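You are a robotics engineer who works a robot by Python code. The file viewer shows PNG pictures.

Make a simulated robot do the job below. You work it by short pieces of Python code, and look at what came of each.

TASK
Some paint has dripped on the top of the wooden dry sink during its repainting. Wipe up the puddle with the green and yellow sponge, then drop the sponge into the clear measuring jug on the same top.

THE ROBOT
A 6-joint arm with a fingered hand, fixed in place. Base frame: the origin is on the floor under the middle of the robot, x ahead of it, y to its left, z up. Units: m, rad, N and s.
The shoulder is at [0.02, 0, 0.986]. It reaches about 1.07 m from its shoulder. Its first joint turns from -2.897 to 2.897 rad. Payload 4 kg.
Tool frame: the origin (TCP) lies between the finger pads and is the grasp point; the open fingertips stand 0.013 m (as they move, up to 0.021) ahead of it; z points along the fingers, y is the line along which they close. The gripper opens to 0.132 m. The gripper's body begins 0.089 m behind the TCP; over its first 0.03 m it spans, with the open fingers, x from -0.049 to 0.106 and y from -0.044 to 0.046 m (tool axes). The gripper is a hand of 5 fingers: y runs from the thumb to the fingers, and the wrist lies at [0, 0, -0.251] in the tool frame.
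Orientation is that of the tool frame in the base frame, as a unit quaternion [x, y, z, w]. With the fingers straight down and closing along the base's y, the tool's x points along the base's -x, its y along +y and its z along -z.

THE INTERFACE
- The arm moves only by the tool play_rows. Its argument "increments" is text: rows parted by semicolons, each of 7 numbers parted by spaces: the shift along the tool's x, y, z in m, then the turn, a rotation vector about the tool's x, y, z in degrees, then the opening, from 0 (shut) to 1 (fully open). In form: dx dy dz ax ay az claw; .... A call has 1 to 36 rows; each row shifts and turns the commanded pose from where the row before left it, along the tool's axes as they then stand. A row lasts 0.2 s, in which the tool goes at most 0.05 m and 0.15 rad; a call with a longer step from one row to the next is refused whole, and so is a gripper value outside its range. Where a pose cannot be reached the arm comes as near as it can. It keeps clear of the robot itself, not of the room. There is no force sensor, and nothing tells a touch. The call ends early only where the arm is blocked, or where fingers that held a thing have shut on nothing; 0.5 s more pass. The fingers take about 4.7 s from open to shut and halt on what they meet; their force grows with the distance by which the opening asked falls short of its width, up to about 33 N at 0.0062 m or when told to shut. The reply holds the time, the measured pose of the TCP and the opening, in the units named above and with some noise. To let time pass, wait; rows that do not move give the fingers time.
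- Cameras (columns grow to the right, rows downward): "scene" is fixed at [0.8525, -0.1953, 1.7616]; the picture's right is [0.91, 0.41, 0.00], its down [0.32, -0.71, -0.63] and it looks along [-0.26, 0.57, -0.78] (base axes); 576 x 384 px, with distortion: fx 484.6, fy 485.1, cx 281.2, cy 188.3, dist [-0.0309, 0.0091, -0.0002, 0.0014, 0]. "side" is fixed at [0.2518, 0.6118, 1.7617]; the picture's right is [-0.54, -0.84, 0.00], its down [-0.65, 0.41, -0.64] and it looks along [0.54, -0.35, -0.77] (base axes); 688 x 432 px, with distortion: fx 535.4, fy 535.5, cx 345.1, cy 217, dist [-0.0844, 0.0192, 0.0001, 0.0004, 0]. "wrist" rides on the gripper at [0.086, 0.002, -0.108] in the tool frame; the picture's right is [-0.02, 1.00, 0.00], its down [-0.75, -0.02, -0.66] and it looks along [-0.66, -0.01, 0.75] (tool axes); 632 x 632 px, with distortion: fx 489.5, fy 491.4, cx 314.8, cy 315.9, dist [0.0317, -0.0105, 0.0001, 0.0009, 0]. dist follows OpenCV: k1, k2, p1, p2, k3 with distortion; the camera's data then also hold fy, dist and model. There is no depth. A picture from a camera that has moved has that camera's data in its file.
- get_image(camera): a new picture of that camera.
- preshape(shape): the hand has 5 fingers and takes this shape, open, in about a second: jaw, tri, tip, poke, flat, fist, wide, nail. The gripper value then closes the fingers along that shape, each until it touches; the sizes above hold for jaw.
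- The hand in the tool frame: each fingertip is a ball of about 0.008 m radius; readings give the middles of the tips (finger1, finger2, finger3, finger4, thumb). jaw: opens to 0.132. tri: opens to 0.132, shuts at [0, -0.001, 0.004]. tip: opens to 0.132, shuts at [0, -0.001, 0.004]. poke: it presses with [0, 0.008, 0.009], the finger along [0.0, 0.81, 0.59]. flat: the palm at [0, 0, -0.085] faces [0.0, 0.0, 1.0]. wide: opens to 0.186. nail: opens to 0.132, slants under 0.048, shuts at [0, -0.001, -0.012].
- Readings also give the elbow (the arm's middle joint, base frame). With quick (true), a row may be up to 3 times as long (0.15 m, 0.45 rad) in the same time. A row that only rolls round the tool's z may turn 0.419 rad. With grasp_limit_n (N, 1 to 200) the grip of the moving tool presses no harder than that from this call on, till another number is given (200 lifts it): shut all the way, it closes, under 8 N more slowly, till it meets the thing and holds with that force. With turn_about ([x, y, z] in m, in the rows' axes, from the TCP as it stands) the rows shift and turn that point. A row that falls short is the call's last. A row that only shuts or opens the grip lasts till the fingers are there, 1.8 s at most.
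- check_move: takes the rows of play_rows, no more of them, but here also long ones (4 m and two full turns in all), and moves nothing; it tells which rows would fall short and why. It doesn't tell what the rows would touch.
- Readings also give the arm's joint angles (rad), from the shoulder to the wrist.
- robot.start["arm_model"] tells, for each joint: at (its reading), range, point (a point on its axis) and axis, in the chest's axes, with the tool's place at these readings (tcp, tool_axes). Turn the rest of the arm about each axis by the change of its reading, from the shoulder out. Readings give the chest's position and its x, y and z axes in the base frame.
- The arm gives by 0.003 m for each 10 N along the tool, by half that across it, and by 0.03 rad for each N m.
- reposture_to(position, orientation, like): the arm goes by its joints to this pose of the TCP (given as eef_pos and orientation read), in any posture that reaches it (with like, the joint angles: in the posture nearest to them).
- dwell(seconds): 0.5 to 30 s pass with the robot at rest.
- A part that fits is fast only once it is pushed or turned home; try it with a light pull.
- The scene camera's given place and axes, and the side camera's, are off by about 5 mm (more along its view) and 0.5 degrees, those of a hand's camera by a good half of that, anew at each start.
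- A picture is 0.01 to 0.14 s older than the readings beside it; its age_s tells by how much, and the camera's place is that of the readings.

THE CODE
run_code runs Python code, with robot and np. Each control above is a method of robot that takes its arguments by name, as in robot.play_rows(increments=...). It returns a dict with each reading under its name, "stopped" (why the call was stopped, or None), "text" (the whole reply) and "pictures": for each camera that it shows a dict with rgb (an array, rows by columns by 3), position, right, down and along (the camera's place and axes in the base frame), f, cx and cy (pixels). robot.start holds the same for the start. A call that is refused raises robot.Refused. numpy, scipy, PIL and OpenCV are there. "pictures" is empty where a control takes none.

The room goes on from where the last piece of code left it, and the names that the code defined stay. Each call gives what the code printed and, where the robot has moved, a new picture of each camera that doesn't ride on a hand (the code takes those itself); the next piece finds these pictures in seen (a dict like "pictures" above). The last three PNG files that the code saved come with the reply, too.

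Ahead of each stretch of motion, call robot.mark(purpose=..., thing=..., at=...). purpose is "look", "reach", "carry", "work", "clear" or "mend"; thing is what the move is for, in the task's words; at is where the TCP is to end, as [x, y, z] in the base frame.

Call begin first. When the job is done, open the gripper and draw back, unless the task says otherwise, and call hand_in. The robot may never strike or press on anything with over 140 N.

Request:
begin()

```text
The code runs in /workdir/runs/start0.
time_s: 0.0
eef_pos: [0.4537, 0.0881, 1.2802]
orientation: [-0.001, 1.0, 0.0, -0.001]
grip_width: 0.132
shape: jaw
fingertips: [[0.0353, 0.0739, 0.0049], [0.0126, 0.0742, 0.0054], [-0.0115, 0.0735, 0.0057], [-0.0348, 0.0744, 0.0056], [-0.0003, -0.076, 0.0031]]
joint angles: [-0.199, 0.126, 0.0, 1.276, -0.003, 1.738, -1.368]
elbow: [0.1157, 0.0151, 1.4301]
chest position: [0.0002, 0.0002, 0.9858]
chest axes: [[1.0, 0.0, 0.0], [0.0, 1.0, 0.0], [0.0, 0.0, 1.0]]
at 0 s; pictures: scene, side
```

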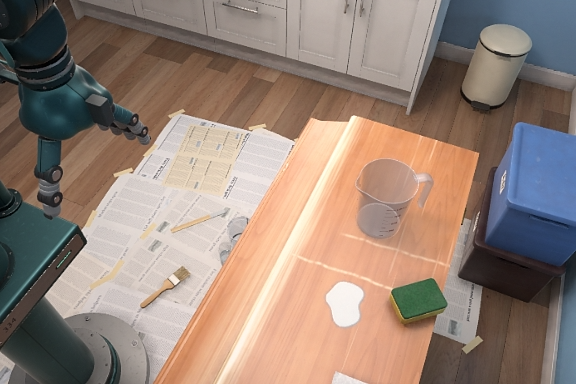

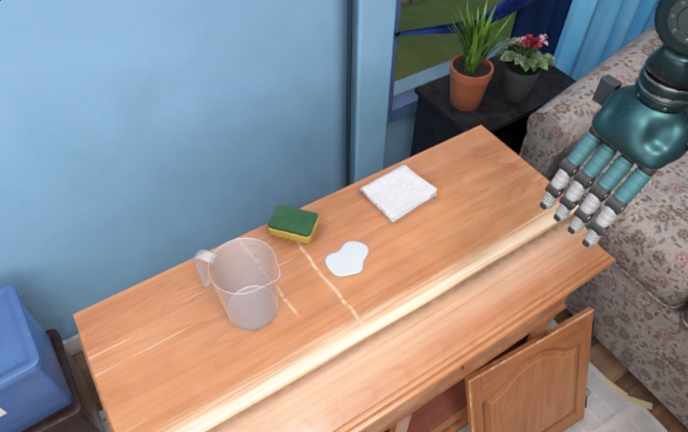

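```python
import cv2, json
from PIL import Image
print(robot.start.keys())
for k,v in robot.start.items():
    if k!='pictures': print(k, v)
P0=robot.start['pictures']
for c,p in P0.items():
    print(c,{k:v for k,v in p.items() if k!='rgb'})
def crop(p,box,s,name):
    im=Image.fromarray(np.asarray(p['rgb']).astype(np.uint8)).crop(box)
    im=im.resize((im.width*s,im.height*s),Image.BICUBIC); im.save(name)
crop(P0['scene'],(300,140,480,350),5,'a.png')
crop(P0['side'],(180,150,450,340),4,'b.png')
w=robot.get_image(camera='wrist')
p=w['pictures']['wrist'];print({k:v for k,v in p.items() if k!='rgb'})
Image.fromarray(p['rgb']).save('w.png')
```

```text
dict_keys(['stopped', 'text', 'time_s', 'eef_pos', 'orientation', 'grip_width', 'shape', 'fingertips', 'joint angles', 'elbow', 'chest position', 'chest axes', 'pictures', 'arm_model'])
stopped None
text time_s: 0.0
eef_pos: [0.4537, 0.0881, 1.2802]
orientation: [-0.001, 1.0, 0.0, -0.001]
grip_width: 0.132
shape: jaw
fingertips: [[0.0353, 0.0739, 0.0049], [0.0126, 0.0742, 0.0054], [-0.0115, 0.0735, 0.0057], [-0.0348, 0.0744, 0.0056], [-0.0003, -0.076, 0.0031]]
joint angles: [-0.199, 0.126, 0.0, 1.276, -0.003, 1.738, -1.368]
elbow: [0.1157, 0.0151, 1.4301]
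chest position: [0.0002, 0.0002, 0.9858]
chest axes: [[1.0, 0.0, 0.0], [0.0, 1.0, 0.0], [0.0, 0.0, 1.0]]
time_s 0.0
eef_pos [0.4537, 0.0881, 1.2802]
orientation [-0.001, 1.0, 0.0, -0.001]
grip_width 0.132
shape jaw
fingertips [[0.0353, 0.0739, 0.0049], [0.0126, 0.0742, 0.0054], [-0.0115, 0.0735, 0.0057], [-0.0348, 0.0744, 0.0056], [-0.0003, -0.076, 0.0031]]
joint angles [-0.199, 0.126, 0.0, 1.276, -0.003, 1.738, -1.368]
elbow [0.1157, 0.0151, 1.4301]
chest position [0.0002, 0.0002, 0.9858]
chest axes [[1.0, 0.0, 0.0], [0.0, 1.0, 0.0], [0.0, 0.0, 1.0]]
arm_model {'at': [-0.19984, 0.12654, 0.0, 1.27549, -0.00279, 1.73922, -1.36834], 'range': [[-2.86234, 2.86234], [-1.46608, 2.05949], [0.0, 0.0], [0.03491, 2.56563], [-1.46608, 1.46608], [-2.00713, 2.00713], [-3.00197, 3.00197]], 'point': [[0.02, 0.0, -0.1761], [0.02, 0.0, 0.0], [0.0369, 0.0034, 0.1353], [0.1154, 0.0193, 0.446], [0.3728, 0.0714, 0.5317], [0.4539, 0.0881, 0.5458], [0.454, 0.0881, 0.4758]], 'axis': [[0.0, 0.0, -1.0], [-0.1985, 0.9801, 0.0], [0.0, 0.0, 0.0], [-0.1985, 0.9801, 0.0], [0.1648, 0.0334, -0.9858], [-0.2011, 0.9796, -0.0005], [0.0006, -0.0004, -1.0]], 'slides': [False, False, False, False, False, False, False], 'tcp': [0.4541, 0.088, 0.2945], 'tool_axes': [[-1.0, 0.0, -0.0006], [0.0, 1.0, -0.0004], [0.0006, -0.0004, -1.0]]}
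scene {'position': array([ 0.8525, -0.1953,  1.7616]), 'right': array([0.9103, 0.414 , 0.    ]), 'down': array([ 0.3218, -0.7077, -0.629 ]), 'along': array([-0.2604,  0.5725, -0.7774]), 'f': 484.6, 'cx': 281.2, 'cy': 188.3, 'fy': 485.1, 'dist': array([-0.0309,  0.0091, -0.0002,  0.0014,  0.    ]), 'model': 'radial', 'age_s': 0.08}
wrist {'position': array([0.3688, 0.0906, 1.3889]), 'right': array([ 2.040e-02,  9.998e-01, -5.000e-04]), 'down': array([ 0.752 , -0.0149,  0.6591]), 'along': array([ 0.6589, -0.0139, -0.7521]), 'f': 489.5, 'cx': 314.8, 'cy': 315.9, 'fy': 491.4, 'dist': array([ 0.0317, -0.0105,  0.0001,  0.0009,  0.    ]), 'model': 'radial', 'age_s': 0.085}
side {'position': array([0.2518, 0.6118, 1.7617]), 'right': array([-0.5381, -0.8429,  0.    ]), 'down': array([-0.6459,  0.4123, -0.6425]), 'along': array([ 0.5416, -0.3457, -0.7663]), 'f': 535.4, 'cx': 345.1, 'cy': 217.0, 'fy': 535.5, 'dist': array([-0.0844,  0.0192,  0.0001,  0.0004,  0.    ]), 'model': 'radial', 'age_s': 0.087}
{'position': array([0.3688, 0.0906, 1.3889]), 'right': array([ 2.040e-02,  9.998e-01, -5.000e-04]), 'down': array([ 0.752 , -0.0149,  0.6591]), 'along': array([ 0.6589, -0.0139, -0.7521]), 'f': 489.5, 'cx': 314.8, 'cy': 315.9, 'fy': 491.4, 'dist': array([ 0.0317, -0.0105,  0.0001,  0.0009,  0.    ]), 'model': 'radial', 'age_s': 0.085}
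at 0 s; pictures: a.png, b.png, w.png
```

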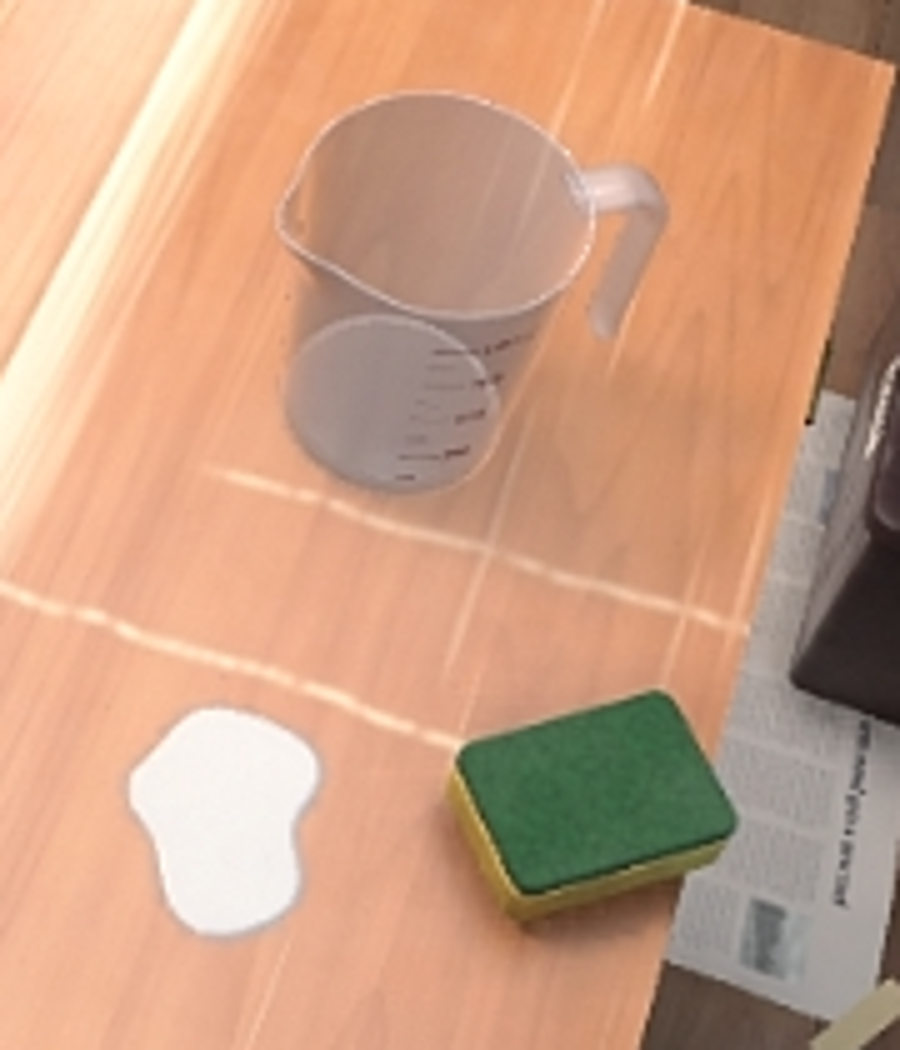

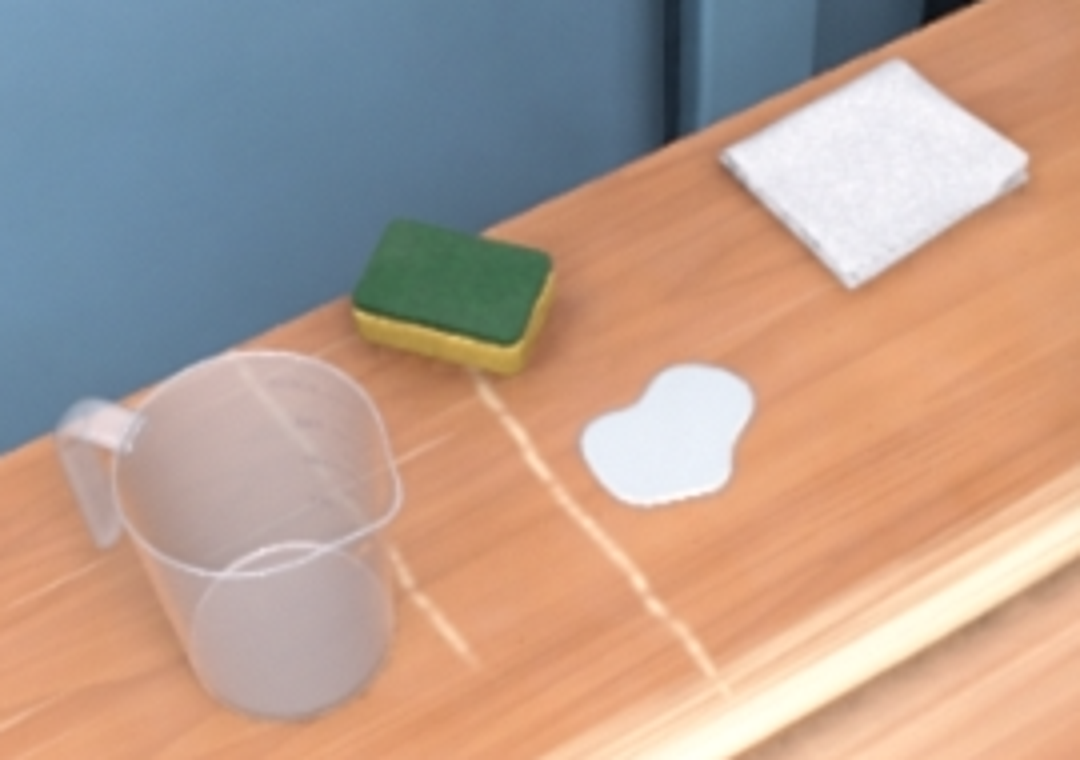

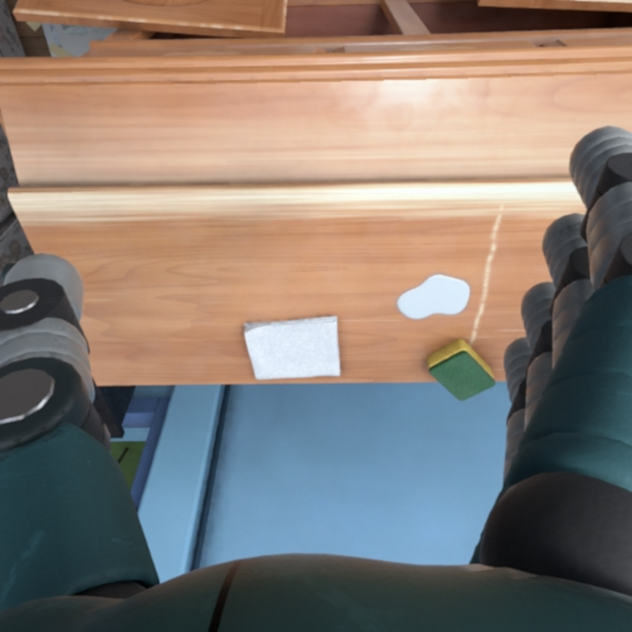

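```python
W0=p
def KD(p):
    return np.array([[p['f'],0,p['cx']],[0,p.get('fy',p['f']),p['cy']],[0,0,1]]), np.array(p.get('dist',np.zeros(5)),float)
def Rm(p):
    R=np.array([p['right'],p['down'],p['along']],float)
    U,_,Vt=np.linalg.svd(R); return U@Vt
def ray(p,uv):
    K,D=KD(p); n=cv2.undistortPoints(np.array([[uv]],float),K,D)[0,0]
    d=Rm(p).T@np.array([n[0],n[1],1]); return np.array(p['position'],float), d/np.linalg.norm(d)
def proj(p,X):
    K,D=KD(p); X=np.atleast_2d(X).astype(float); c=(X-np.array(p['position']))@Rm(p).T
    return cv2.projectPoints(c,np.zeros(3),np.zeros(3),K,D)[0][:,0]
def tri(obs):
    A=np.zeros((3,3));b=np.zeros(3);rs=[ray(p,uv) for p,uv in obs]
    for o,d in rs:
        M=np.eye(3)-np.outer(d,d);A+=M;b+=M@o
    X=np.linalg.solve(A,b)
    return X,[round(float(np.linalg.norm(np.cross(X-o,d))),4) for o,d in rs]
def onz(p,uv,z):
    o,d=ray(p,uv); return o+d*(z-o[2])/d[2]
np.set_printoptions(precision=4,suppress=True)
sc=lambda u,v:((u+.5)/5-.5+300,(v+.5)/5-.5+140)
sd=lambda u,v:((u+.5)/4-.5+180,(v+.5)/4-.5+150)
S,D_=P0['scene'],P0['side']
for a,b in [((452,752),(517,349)),((665,683),(348,305)),((742,830),(393,213)),((522,900),(558,254))]:
    print(tri([(S,sc(*a)),(D_,sd(*b))]))
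crop(W0,(380,255,520,415),6,'w.png')
crop(S,(380,268,456,334),12,'a.png')
crop(D_,(258,196,330,252),12,'b.png')
```

```text
(array([0.866 , 0.3064, 0.8822]), [0.0025, 0.0025])
(array([0.9358, 0.3688, 0.8873]), [0.0022, 0.0022])
(array([0.9792, 0.3181, 0.8874]), [0.0031, 0.0031])
(array([0.9086, 0.256 , 0.8841]), [0.0027, 0.0027])
at 0 s; pictures: w.png, a.png, b.png
```

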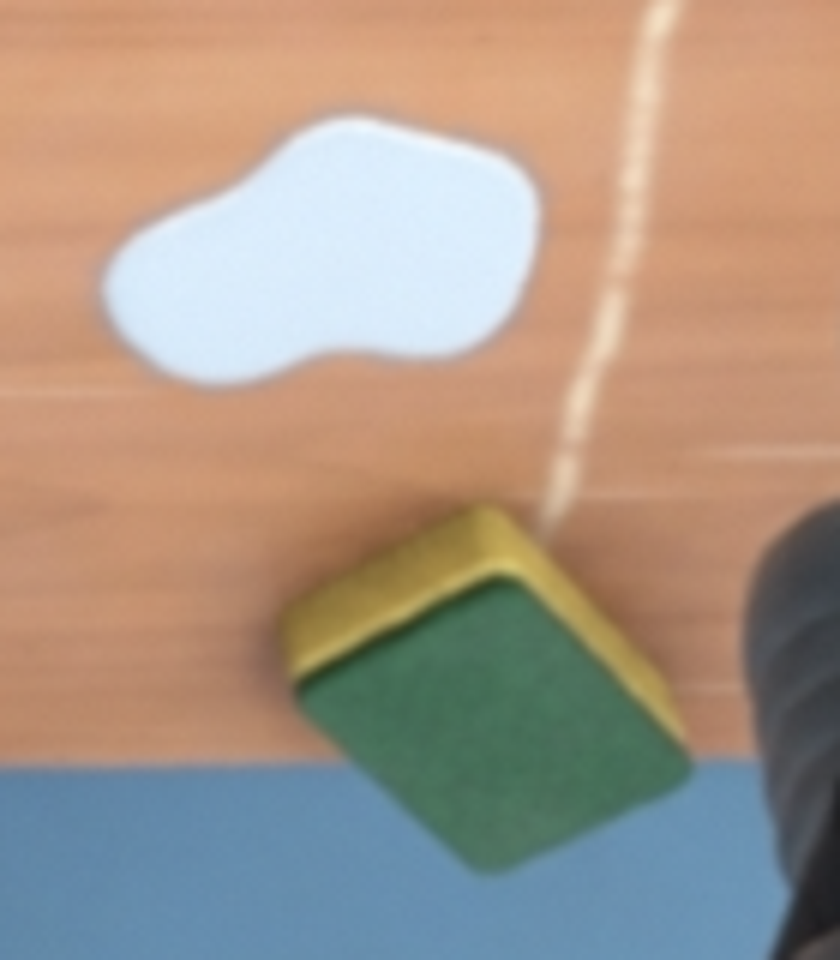

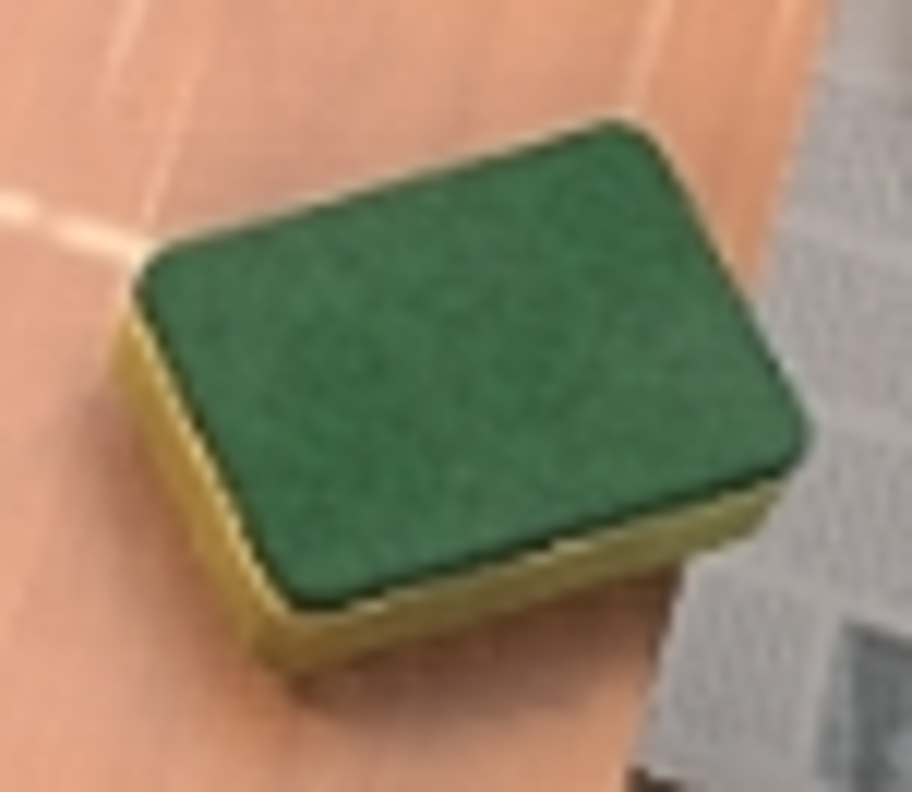

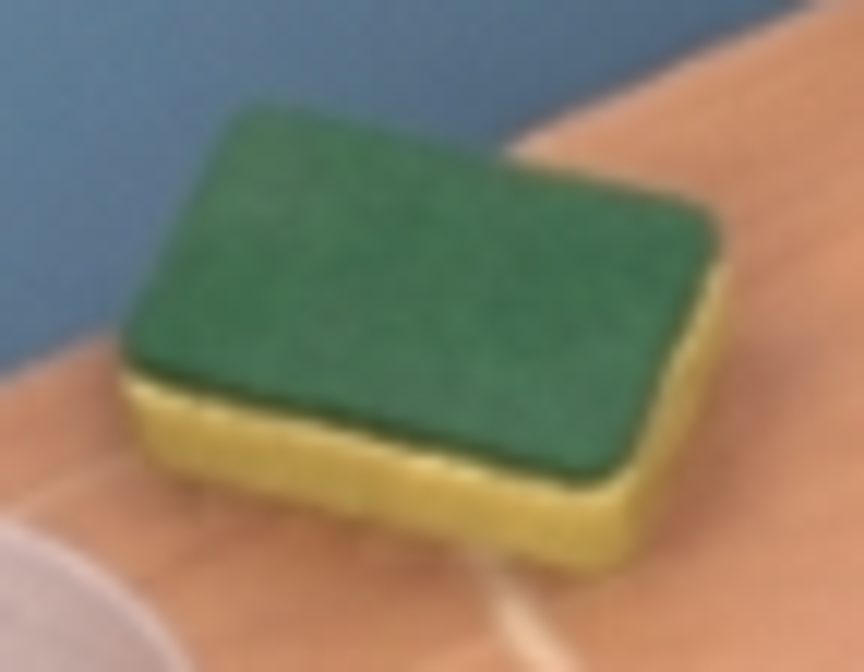

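```python
from scipy import ndimage as ndi
from scipy.optimize import least_squares
from scipy.spatial.transform import Rotation as Rot
def seg(p,seed,fn,s=4):
    im=cv2.resize(np.asarray(p['rgb']).astype(np.float32),None,fx=s,fy=s,interpolation=cv2.INTER_CUBIC)
    m=fn(im); l,n=ndi.label(m); k=l[int(seed[1]*s),int(seed[0]*s)]; assert k>0
    m=ndi.binary_fill_holes(l==k).astype(np.uint8)
    c=max(cv2.findContours(m,cv2.RETR_EXTERNAL,cv2.CHAIN_APPROX_NONE)[0],key=len)[:,0].astype(float)
    return (c+.5)/s-.5
white=lambda im:(im[...,0]-im[...,2]<35)&(im[...,2]>150)
green=lambda im:(im[...,1]-im[...,0]>12)&(im[...,1]-im[...,2]>5)
pud={'s':seg(S,(345,303),white),'d':seg(D_,(347,258),white),'w':seg(W0,(435,297),white)}
spg={'s':seg(S,(418,298),green),'d':seg(D_,(294,220),green),'w':seg(W0,(462,375),green)}
C={'s':S,'d':D_,'w':W0}
def plane(p,c,z): return np.array([onz(p,uv,z) for uv in c[::2]])
def cen(P):
    M=cv2.moments((P[:,:2]*1000).astype(np.float32)); return np.array([M['m10']/M['m00'],M['m01']/M['m00']])/1000,M['m00']/100
for nm,cs,z in (('pud',pud,.85),('spg',spg,.885)):
    obs={}
    for k in C:
        P=plane(C[k],cs[k],z); c,a=cen(P); obs[k]=(C[k],proj(C[k],[*c,z])[0])
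        print(nm,k,c,a,P.min(0),P.max(0),cv2.minAreaRect((P[:,:2]*1000).astype(np.float32)))
    for pr in ('sd','sw','dw','sdw'): print(pr,tri([obs[k] for k in pr]))
crop(S,(340,145,445,250),9,'a.png')
crop(D_,(185,228,295,338),9,'b.png')
```

```text
pud s [0.7892 0.2576] 55.818492929278875 [0.7478 0.206  0.85  ] [0.827  0.3045 0.85  ] ((786.2859497070312, 254.60397338867188), (74.71755981445312, 99.67332458496094), 9.63561725616455)
pud d [0.7991 0.2567] 56.076281275940126 [0.7578 0.2051 0.85  ] [0.8365 0.3036 0.85  ] ((795.982421875, 253.84933471679688), (75.30471801757812, 99.70960235595703), 8.822073936462402)
pud w [0.8111 0.2503] 61.54961132935714 [0.7678 0.1968 0.85  ] [0.8506 0.299  0.85  ] ((807.878173828125, 247.36842346191406), (79.65357971191406, 103.20465087890625), 8.291826248168945)
sd (array([0.7923, 0.2572, 0.8558]), [0.0035, 0.0035])
sw (array([0.7908, 0.2438, 0.8755]), [0.001, 0.001])
dw (array([0.8081, 0.2522, 0.8453]), [0.0055, 0.0055])
sdw (array([0.7951, 0.2528, 0.8602]), [0.0052, 0.0073, 0.0088])
spg s [0.9211 0.3103] 59.46835498367436 [0.868  0.2588 0.885 ] [0.9744 0.3624 0.885 ] ((921.424072265625, 310.34649658203125), (95.6597900390625, 65.3588638305664), 40.83803176879883)
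spg d [0.926  0.3147] 58.3897041784972 [0.8725 0.2648 0.885 ] [0.9788 0.3644 0.885 ] ((926.2039794921875, 314.08050537109375), (94.1248550415039, 65.51190185546875), 40.48468017578125)
spg w [0.9369 0.3037] 60.56412659973372 [0.8824 0.2526 0.885 ] [0.9911 0.3556 0.885 ] ((937.30615234375, 303.32708740234375), (97.86244201660156, 65.72986602783203), 40.996158599853516)
sd (array([0.9235, 0.3131, 0.8842]), [0.003, 0.003])
sw (array([0.9195, 0.2986, 0.9016]), [0.0018, 0.0018])
dw (array([0.9404, 0.3082, 0.8749]), [0.0056, 0.0056])
sdw (array([0.9256, 0.3083, 0.8881]), [0.0048, 0.0071, 0.0089])
at 0 s; pictures: a.png, b.png
```

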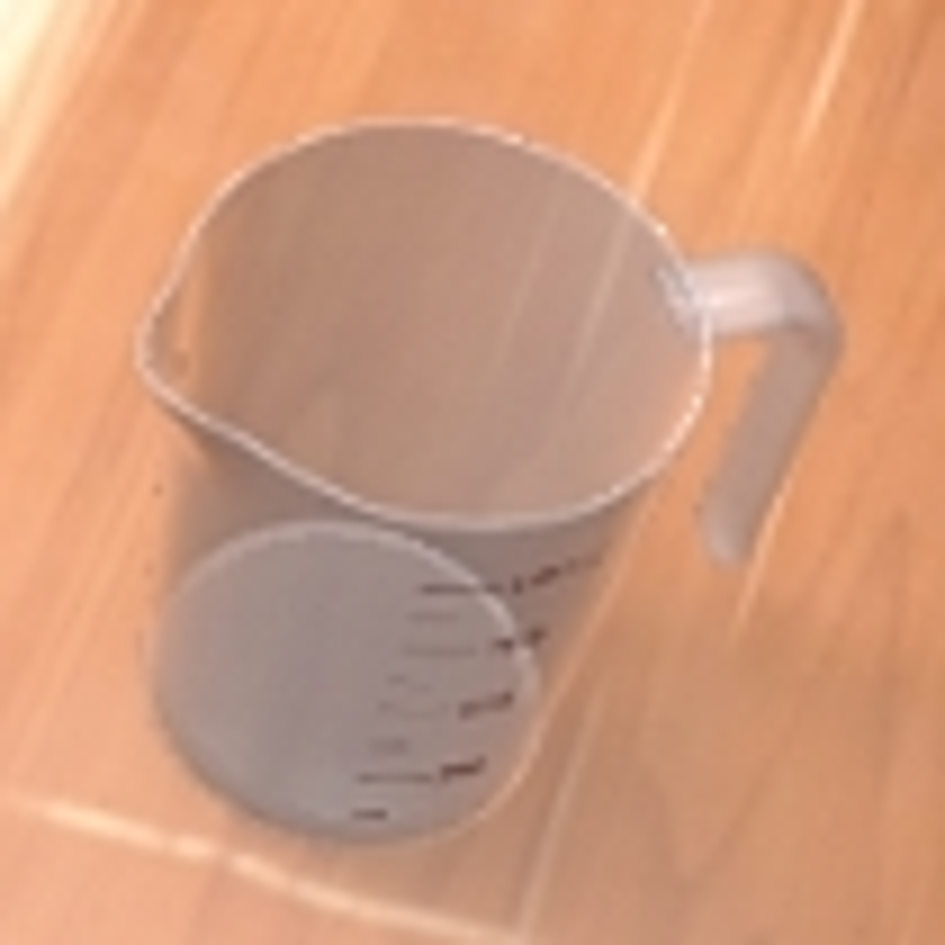

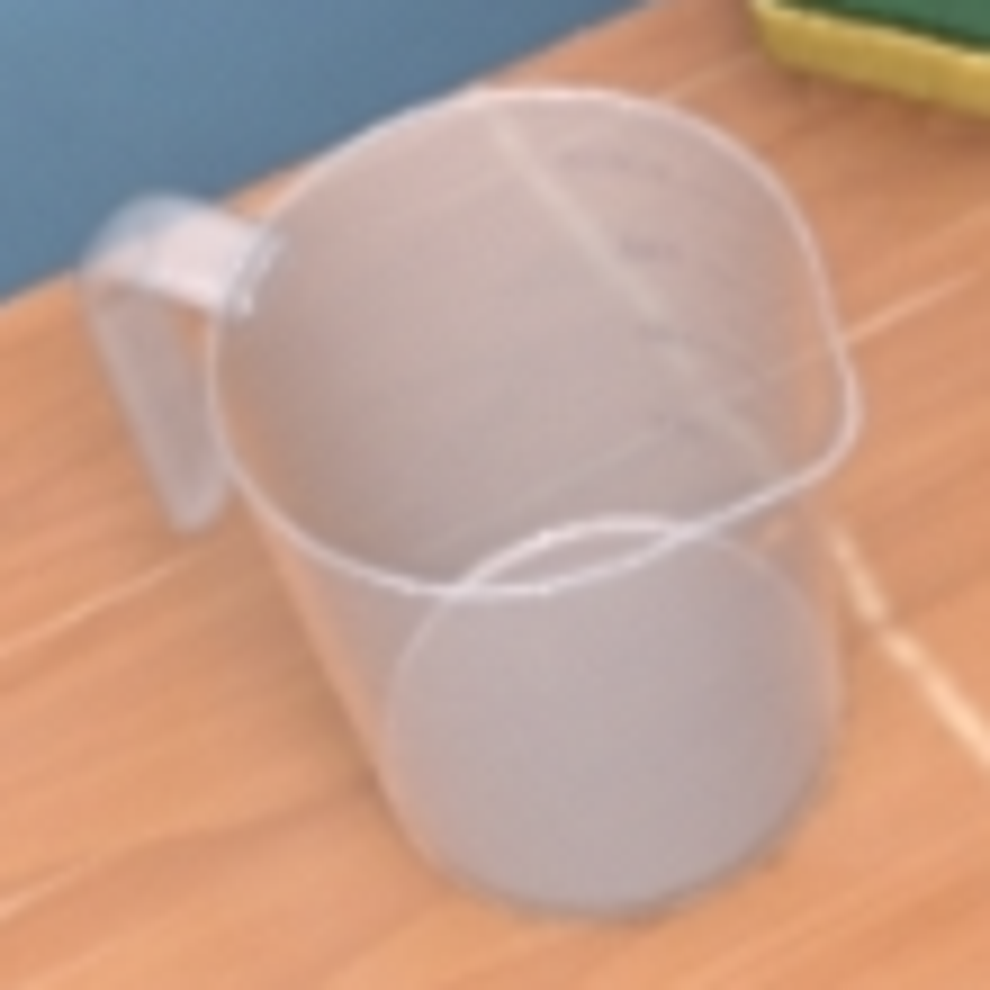

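```python
cv=lambda pts,s,o:[((u+.5)/s-.5+o[0],(v+.5)/s-.5+o[1]) for u,v in pts]
rimS=cv([(230,185),(300,140),(400,120),(500,135),(590,175),(660,230),(710,340),(695,410),(640,475),(560,512),(480,525),(400,515)],9,(340,145))
rimD=cv([(212,370),(230,460),(300,540),(400,585),(500,595),(600,573),(290,200),(380,135),(480,97),(570,91),(680,112),(760,170),(805,250)],9,(185,228))
botS=cv([(155,660),(190,580),(260,530),(340,522),(430,550),(500,605),(535,690),(510,775),(440,830),(350,845),(250,815),(185,750)],9,(340,145))
botD=cv([(388,730),(420,640),(500,560),(620,520),(730,550),(810,620),(840,710),(810,800),(720,885),(600,918),(490,895),(415,830)],9,(185,228))
def circ(sets,x0):
    def f(x):
        return np.concatenate([[np.linalg.norm(onz(p,uv,x[2])[:2]-x[:2])-x[3] for uv in pts] for p,pts in sets])
    r=least_squares(f,x0);return r.x,np.std(r.fun)
print(circ([(S,rimS),(D_,rimD)],[.78,.48,1.0,.06]))
print(circ([(S,botS),(D_,botD)],[.78,.48,.86,.05]))
print('spout',tri([(S,cv([(140,362)],9,(340,145))[0]),(D_,cv([(853,435)],9,(185,228))[0])]))
def pose(r): return np.array(r['eef_pos'],float),Rot.from_quat(r['orientation']).as_matrix()
def tips(r):
    t,R=pose(r); return t+np.array(r['fingertips'])@R.T
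def over(p,box,s,name,pts=(),lines=(),rad=None):
    im=Image.fromarray(np.asarray(p['rgb']).astype(np.uint8)).crop(box)
    im=np.array(im.resize((im.width*s,im.height*s),Image.BICUBIC))
    T=lambda X:((proj(p,X)+.5-np.array(box[:2]))*s-.5)
    for X in pts:
        u=T(X)[0]; rr=3 if rad is None else int(rad*p['f']/np.dot(X-p['position'],p['along'])*s)
        cv2.circle(im,(int(round(u[0])),int(round(u[1]))),rr,(255,0,0),1)
    for L in lines:
        cv2.polylines(im,[np.round(T(np.array(L))).astype(np.int32)],True,(255,0,255),1)
    Image.fromarray(im).save(name)
r0=robot.start
over(S,(20,90,170,230),6,'a.png',tips(r0),rad=.008)
over(D_,(520,160,630,260),9,'b.png',tips(r0),rad=.008)
over(W0,(0,0,632,632),2,'w.png',tips(r0),rad=.008)
```

```text
(array([0.7913, 0.4762, 1.0038, 0.0588]), np.float64(0.0014591172320248676))
(array([0.7912, 0.4767, 0.8604, 0.0486]), np.float64(0.002125418439290503))
spout (array([0.7333, 0.4332, 1.0064]), [0.0027, 0.0027])
at 0 s; pictures: a.png, b.png, w.png
```

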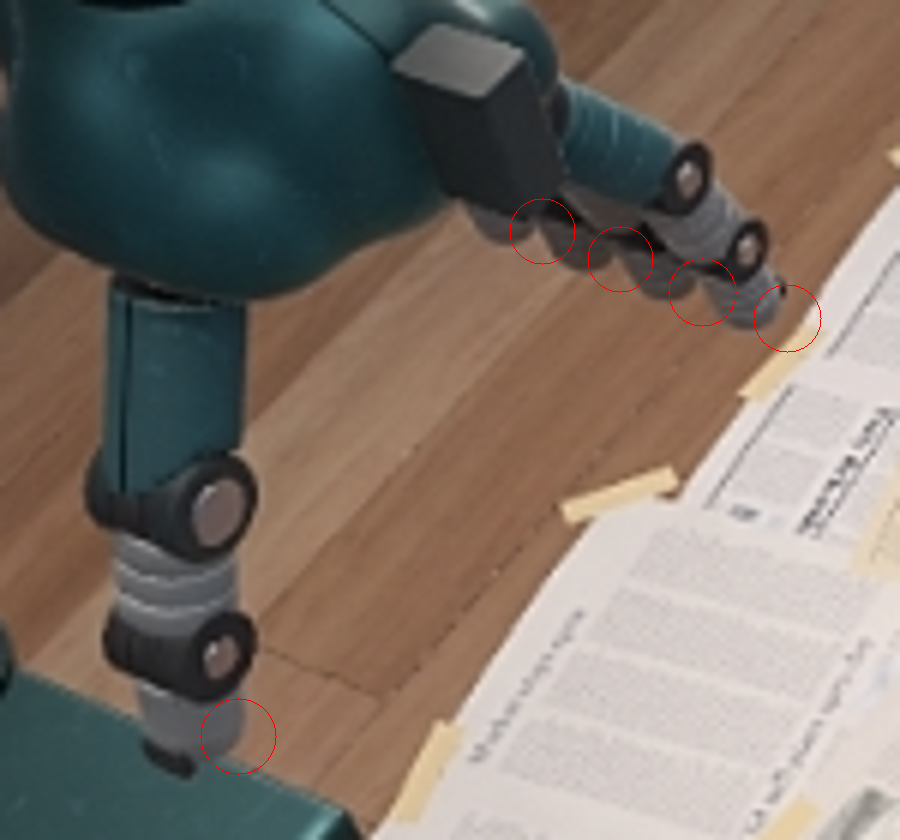

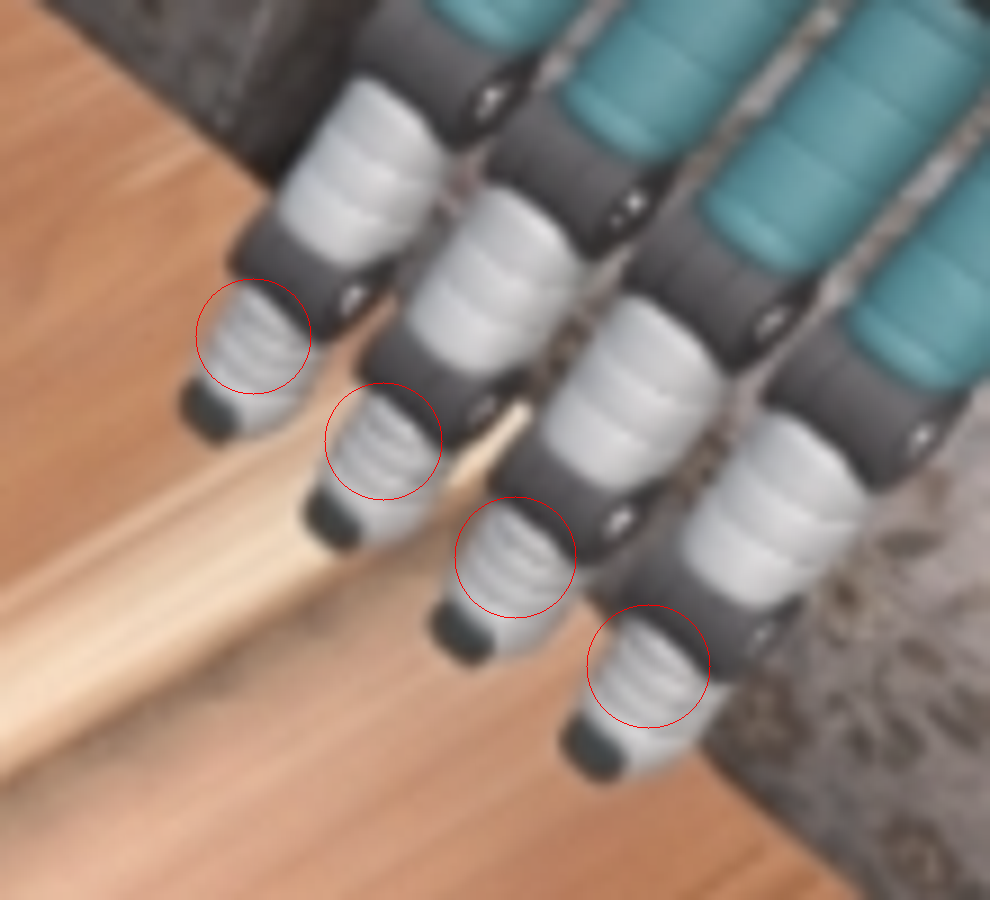

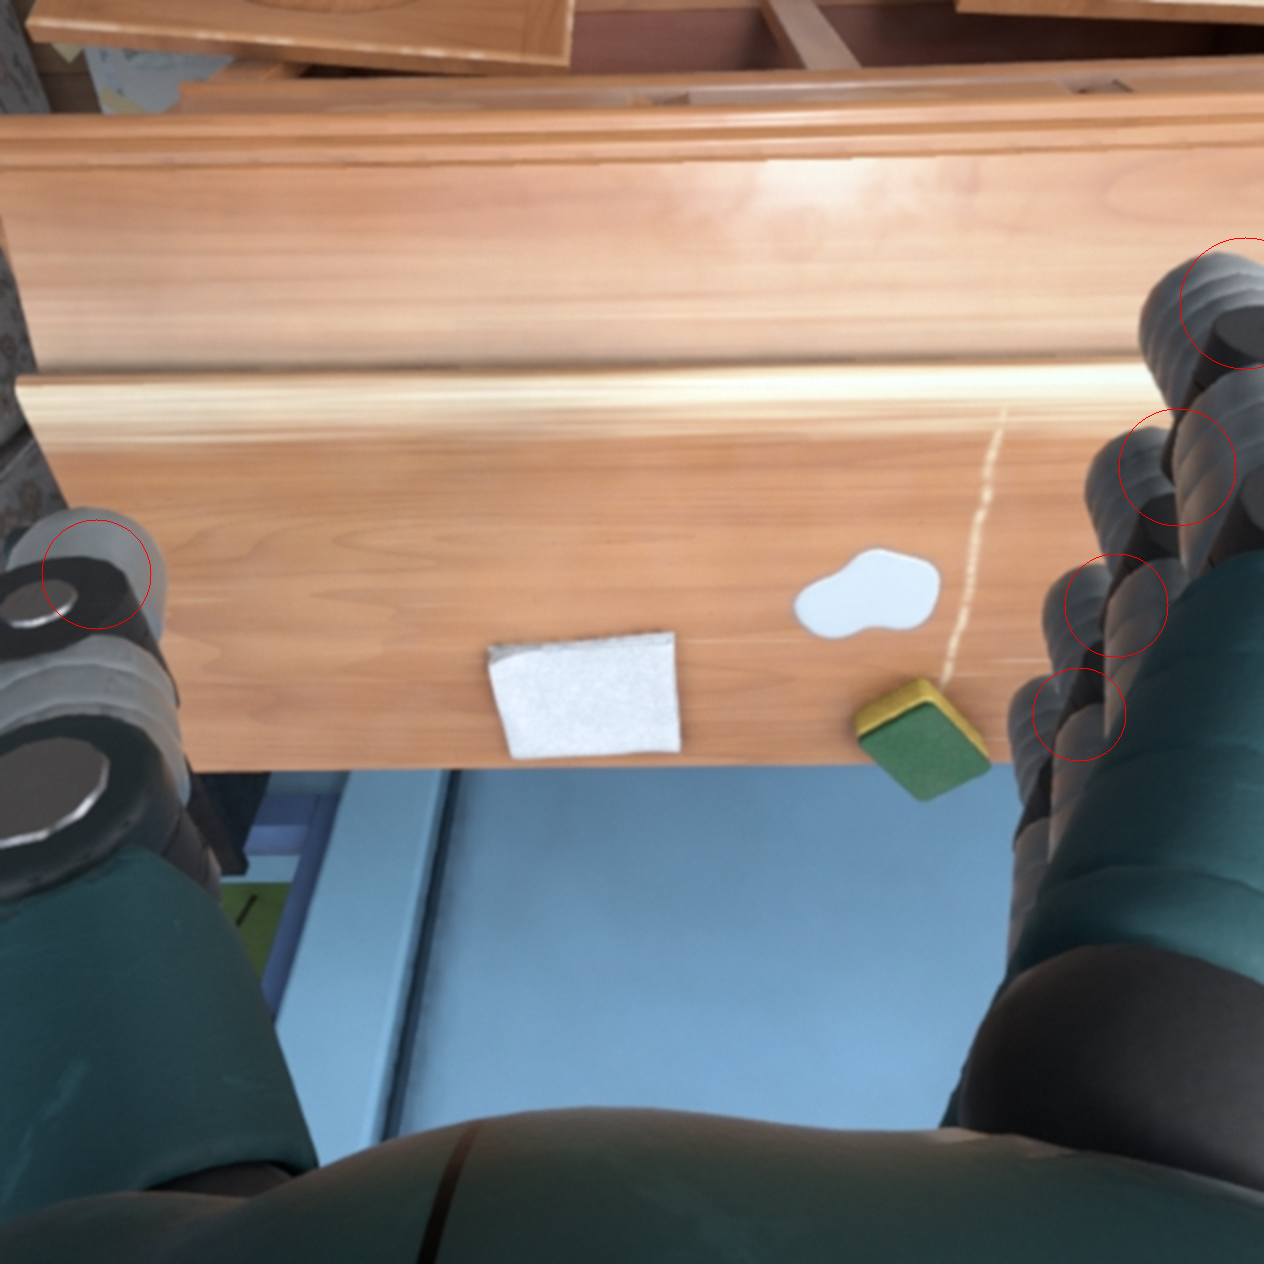

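```python
AM=robot.start['arm_model']; q_at=np.array(AM['at']); rng=np.array(AM['range']); CH=np.array([0,0,.986])
def fk(q,allp=False):
    R=np.eye(3);t=np.zeros(3);pts=[]
    for i in range(7):
        a=np.array(AM['axis'][i]);c=np.array(AM['point'][i]);pts.append(R@c+t+CH)
        if np.linalg.norm(a)<.5: continue
        Ri=Rot.from_rotvec(a/np.linalg.norm(a)*(q[i]-q_at[i])).as_matrix()
        t=t+R@(c-Ri@c);R=R@Ri
    T=R@np.array(AM['tcp'])+t+CH; Rt=R@np.array(AM['tool_axes']).T
    return (T,Rt,pts) if allp else (T,Rt)
idx=[0,1,3,4,5,6]
def ik(T,R,q0):
    def f(x):
        q=np.zeros(7);q[idx]=x;t,r=fk(q)
        return np.r_[t-T,.2*Rot.from_matrix(r@R.T).as_rotvec()]
    lo=rng[idx,0].copy();lo[2]=.2
    s=least_squares(f,np.clip(np.array(q0)[idx],lo+1e-3,rng[idx,1]-1e-3),bounds=(lo,rng[idx,1]))
    q=np.zeros(7);q[idx]=s.x;return q,np.linalg.norm(s.fun)
Rdown=np.array([[-1,0,0],[0,1,0],[0,0,-1.]]).T
def ori(az,tilt,roll=0):
    return Rot.from_euler('z',az,degrees=True).as_matrix()@Rot.from_euler('y',-tilt,degrees=True).as_matrix()@Rdown@Rot.from_euler('z',roll,degrees=True).as_matrix()
a41=np.array([np.cos(np.radians(41)),np.sin(np.radians(41)),0])
for off in (0,.01,.02):
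  for tl in (34,36,38,40,42,45,48):
    R=ori(41,tl);T=np.array([.925,.31,.876])-a41*off-R[:,2]*.011
    q,e=ik(T,R,[-.3,1,.8,0,.5,-1.4]);print(off,tl,q,round(e,4))
for roll in (180,-180):
  for az in (20,32,45):
    q,e=ik(np.array([.785,.473,1.05]),ori(az,48,roll),[-.5,1,.8,0,.5,1.5]);print(az,q,e)
print('cloth',[onz(D_,sd(*u),.862) for u in [(722,157),(898,60),(1028,160),(850,285)]])
print('back edge',[onz(D_,u,.856) for u in [(74,314),(481,125)]],onz(S,(478,152),.856))
print('step',onz(S,(352,116),.856),onz(D_,(200,428),.856),onz(W0,(300,187),.856))
print('box',tri([(S,(97,101)),(D_,(609,80))]))
print('wall',onz(D_,(72,352),0))
```

```text
Traceback (most recent call last):
  File "code5", line 27, in <module>
    q,e=ik(T,R,[-.3,1,.8,0,.5,-1.4]);print(off,tl,q,round(e,4))
        ~~^^^^^^^^^^^^^^^^^^^^^^^^^^
  File "code5", line 18, in ik
    s=least_squares(f,np.clip(np.array(q0)[idx],lo+1e-3,rng[idx,1]-1e-3),bounds=(lo,rng[idx,1]))
                              ~~~~~~~~~~~~^^^^^
IndexError: index 6 is out of bounds for axis 0 with size 6
at 0 s; pictures: none, as the robot has not moved
```

```python
for off in (0,.01,.02):
  for tl in (34,36,38,40,42,45,48):
    R=ori(41,tl);T=np.array([.925,.31,.876])-a41*off-R[:,2]*.011
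    q,e=ik(T,R,[-.3,1,0,.8,0,.5,-1.4]);print(off,tl,q,round(e,4))
for az in (20,32,45):
    q,e=ik(np.array([.785,.473,1.05]),ori(az,48,180),[-.5,1,0,.8,0,.5,1.5]);print(az,q,e)
print('cloth',[onz(D_,sd(*u),.862) for u in [(722,157),(898,60),(1028,160),(850,285)]])
print('back edge',[onz(D_,u,.856) for u in [(74,314),(481,125)]],onz(S,(478,152),.856))
print('step',onz(S,(352,116),.856),onz(D_,(200,428),.856),onz(W0,(300,187),.856))
print('box',tri([(S,(97,101)),(D_,(609,80))]))
print('wall',onz(D_,(72,352),0))
```

```text
0 34 [-0.226   1.3359  0.      0.2543 -0.4199  0.9183 -1.6324] 0.0136
0 36 [-0.2181  1.3384  0.      0.2573 -0.444   0.8925 -1.6202] 0.0093
0 38 [-0.2101  1.3413  0.      0.2601 -0.4674  0.866  -1.6093] 0.005
0 40 [-0.202   1.3447  0.      0.2623 -0.4905  0.8388 -1.5997] 0.0008
0 42 [-0.2021  1.2553  0.      0.4815 -0.4405  0.6902 -1.6761] 0.0
0 45 [-0.1975  1.2018  0.      0.6293 -0.4243  0.5531 -1.721 ] 0.0
0 48 [-0.1915  1.1707  0.      0.7284 -0.4237  0.4402 -1.7499] 0.0
0.01 34 [-0.2157  1.3284  0.      0.2635 -0.4493  0.9336 -1.6177] 0.0083
0.01 36 [-0.2074  1.3307  0.      0.2668 -0.4741  0.9072 -1.6056] 0.004
0.01 38 [-0.2012  1.308   0.      0.3286 -0.4769  0.8499 -1.6196] 0.0
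0.01 40 [-0.2011  1.2299  0.      0.5217 -0.431   0.7116 -1.6877] 0.0
0.01 42 [-0.198   1.1939  0.      0.6199 -0.4193  0.6206 -1.7175] 0.0
0.01 45 [-0.192   1.1586  0.      0.7265 -0.4159  0.5044 -1.7482] 0.0
0.01 48 [-0.1854  1.135   0.      0.8089 -0.4205  0.4001 -1.7722] 0.0
0.02 34 [-0.205   1.3205  0.      0.2738 -0.4801  0.9475 -1.6022] 0.0031
0.02 36 [-0.2016  1.2678  0.      0.4041 -0.4551  0.8531 -1.6462] 0.0
0.02 38 [-0.2002  1.2082  0.      0.5541 -0.4222  0.7366 -1.6976] 0.0
0.02 40 [-0.1968  1.1742  0.      0.6468 -0.4116  0.6486 -1.7253] 0.0
0.02 42 [-0.1927  1.1495  0.      0.7194 -0.4085  0.5707 -1.7458] 0.0
0.02 45 [-0.1859  1.1225  0.      0.8075 -0.4111  0.4641 -1.7706] 0.0
0.02 48 [-0.1789  1.1037  0.      0.8796 -0.4191  0.3652 -1.7919] 0.0
20 [-0.6346  0.8307  0.      0.9792  0.241   0.5022  1.647 ] 3.993883799877909e-09
32 [-0.5518  0.8093  0.      1.0205 -0.0057  0.4742  1.5689] 3.4907419727346417e-13
45 [-0.4625  0.837   0.      0.9669 -0.2738  0.5103  1.4868] 1.2908407360514127e-13
cloth [array([0.9401, 0.1315, 0.862 ]), array([ 0.9495, -0.0012,  0.862 ]), array([ 0.8437, -0.0155,  0.862 ]), array([0.8232, 0.1254, 0.862 ])]
back edge [array([0.9687, 0.784 , 0.856 ]), array([ 0.965, -0.263,  0.856])] [0.9596 0.7898 0.856 ]
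step [0.6202 0.7832 0.856 ] [0.6327 0.6586 0.856 ] [0.6348 0.0674 0.856 ]
box (array([0.5061, 0.092 , 1.412 ]), [0.0048, 0.0048])
wall [1.4916 0.9954 0.    ]
at 0 s; pictures: none, as the robot has not moved
```

```python
robot.mark(purpose="reach",thing="green and yellow sponge",at=[0.912,0.299,0.884])
r=robot.preshape(shape='tri');print(r['text'])
r1=r
w=robot.get_image(camera='wrist');W1=w['pictures']['wrist'];print(w['text'])
over(W1,(0,0,632,632),2,'w.png',tips(r),rad=.008)
```

```text
time_s: 0.9
eef_pos: [0.4537, 0.0881, 1.2802]
orientation: [-0.001, 1.0, 0.0, -0.001]
grip_width: 0.1321
shape: tri
fingertips: [[0.0349, 0.1, -0.0103], [0.0126, 0.0742, 0.0054], [-0.0115, 0.0735, 0.0057], [-0.0349, 0.1002, -0.0103], [-0.0003, -0.076, 0.0031]]
joint angles: [-0.201, 0.126, 0.0, 1.276, -0.002, 1.74, -1.368]
elbow: [0.1157, 0.0151, 1.4301]
chest position: [0.0002, 0.0002, 0.9858]
chest axes: [[1.0, 0.0, 0.0], [0.0, 1.0, 0.0], [0.0, 0.0, 1.0]]
taken
at 1 s; pictures: scene, side, w.png
```

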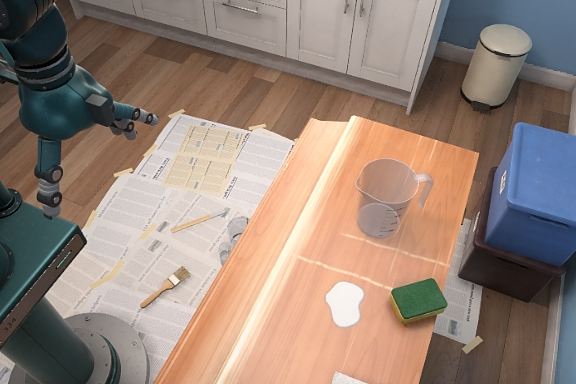

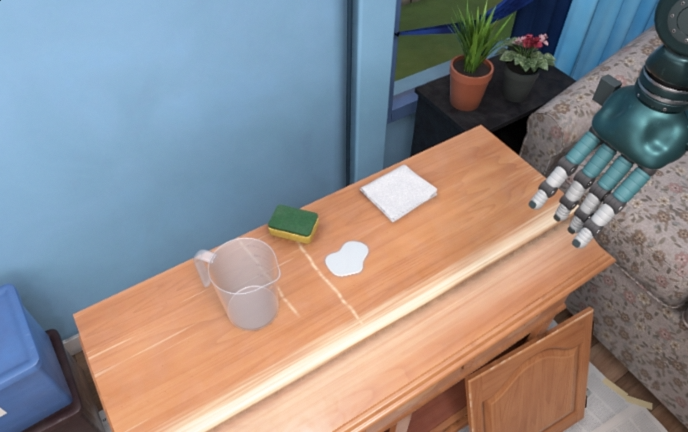

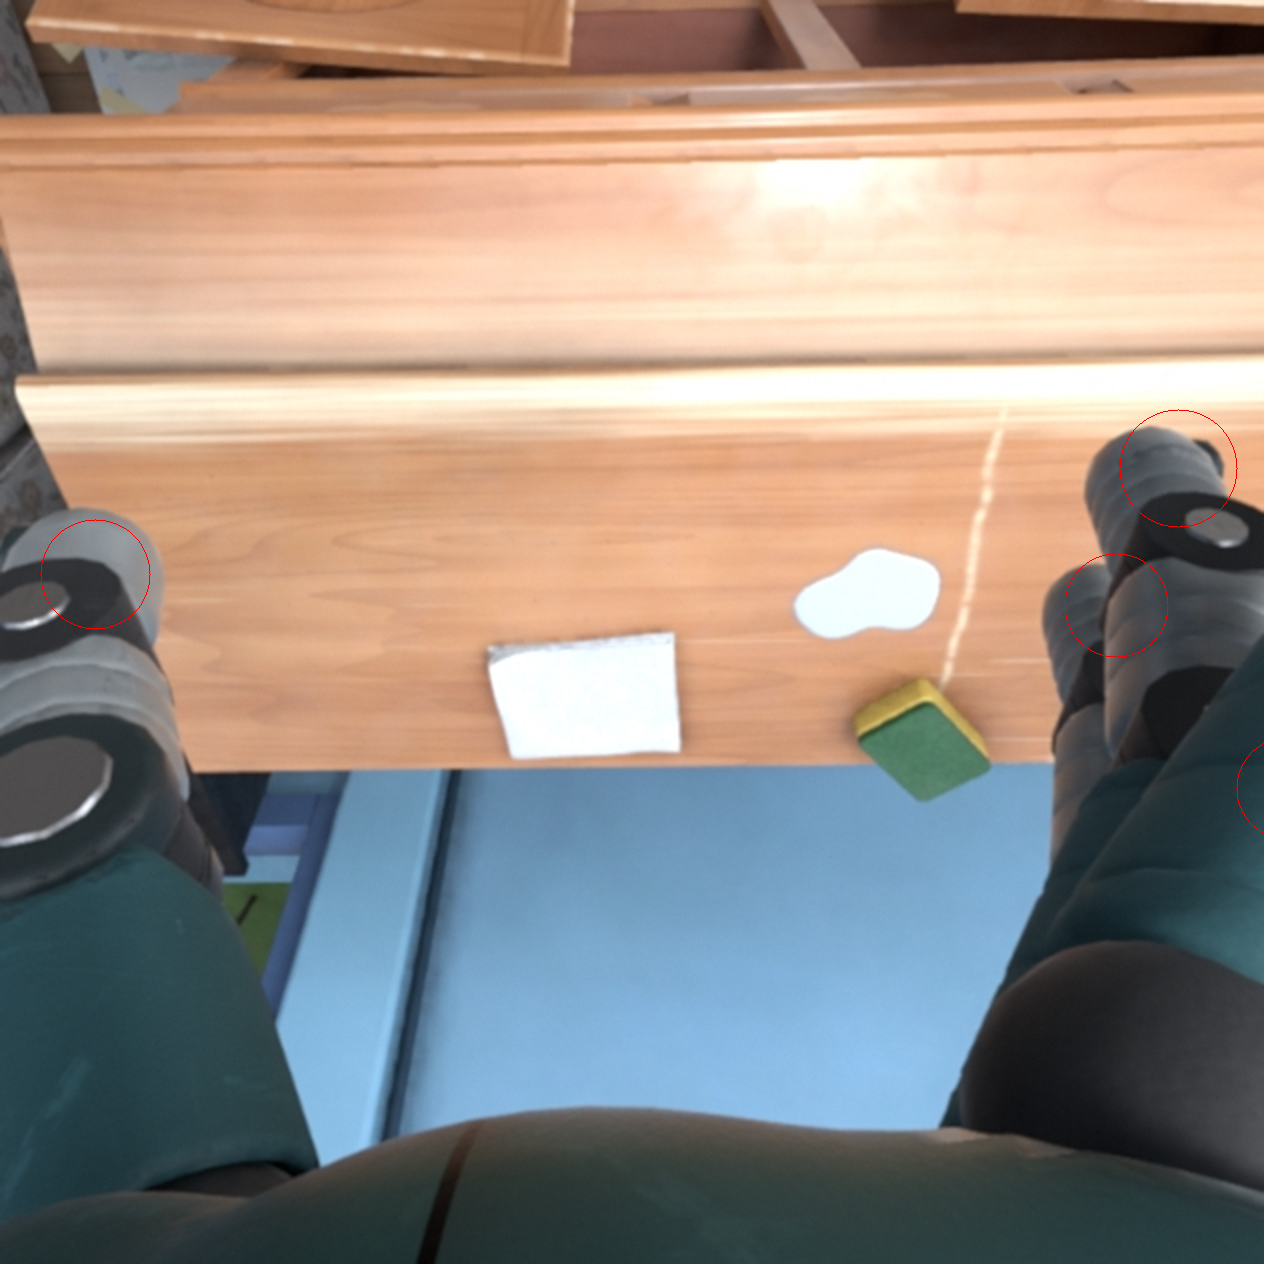

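```python
from scipy.spatial.transform import Slerp
cmd={'T':np.array([.4540,.0880,1.2803]),'R':Rdown.copy(),'c':1.0}
def rows_from(poses):
    T,R=cmd['T'].copy(),cmd['R'].copy();out=[]
    for (t,r,c) in poses:
        d=np.round(R.T@(t-T),5);a=np.round(np.degrees(Rot.from_matrix(R.T@r).as_rotvec()),4)
        out.append(' '.join('%.5f'%x for x in d)+' '+' '.join('%.4f'%x for x in a)+' %.3f'%c)
        T=T+R@d;R=R@Rot.from_rotvec(np.radians(a)).as_matrix()
    return '; '.join(out),T,R,c
def line(T1,R1,c1,n,frm=None):
    T0,R0,c0=frm if frm else (cmd['T'],cmd['R'],cmd['c'])
    sl=Slerp([0,1],Rot.from_matrix([R0,R1]));o=[]
    for i in range(1,n+1):
        s=.5-.5*np.cos(np.pi*i/n)
        o.append((T0+(np.array(T1)-T0)*s,sl(min(s,1)).as_matrix(),c0+(c1-c0)*i/n))
    return o
def check(poses):
    print(robot.check_move(increments=rows_from(poses)[0])['text'])
def play(poses,**k):
    s,T,R,c=rows_from(poses); r=robot.play_rows(increments=s,**k)
    cmd.update(T=T,R=R,c=c); t,rr=pose(r)
    print(r['text']);print('stopped',r['stopped'],'cmd',T,'err',t-T,np.degrees(Rot.from_matrix(rr@R.T).as_rotvec()))
    return r
def wrist(): return robot.get_image(camera='wrist')['pictures']['wrist']
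Rg=ori(41,40);Tg=np.array([.912,.299,.884])
Tp=Tg-Rg[:,2]*.11
ps=line(Tp,Rg,.76,18);check(ps)
```

```text
would fall short: row 6, 7, 8, 9, 10, 11, 12, 13, 14, 15, 16, 17 (row 6: joint 4 at its end (1 is at the shoulder); short by 0.025 m and 0.052 rad; another posture of the arm reaches the last pose)
fingertips at the last pose, as now bent (base frame): [[0.768, 0.306, 0.953], [0.806, 0.304, 0.957], [0.82, 0.316, 0.972], [0.809, 0.341, 0.998], [0.91, 0.196, 0.966]]
at 1 s; pictures: scene, side
```

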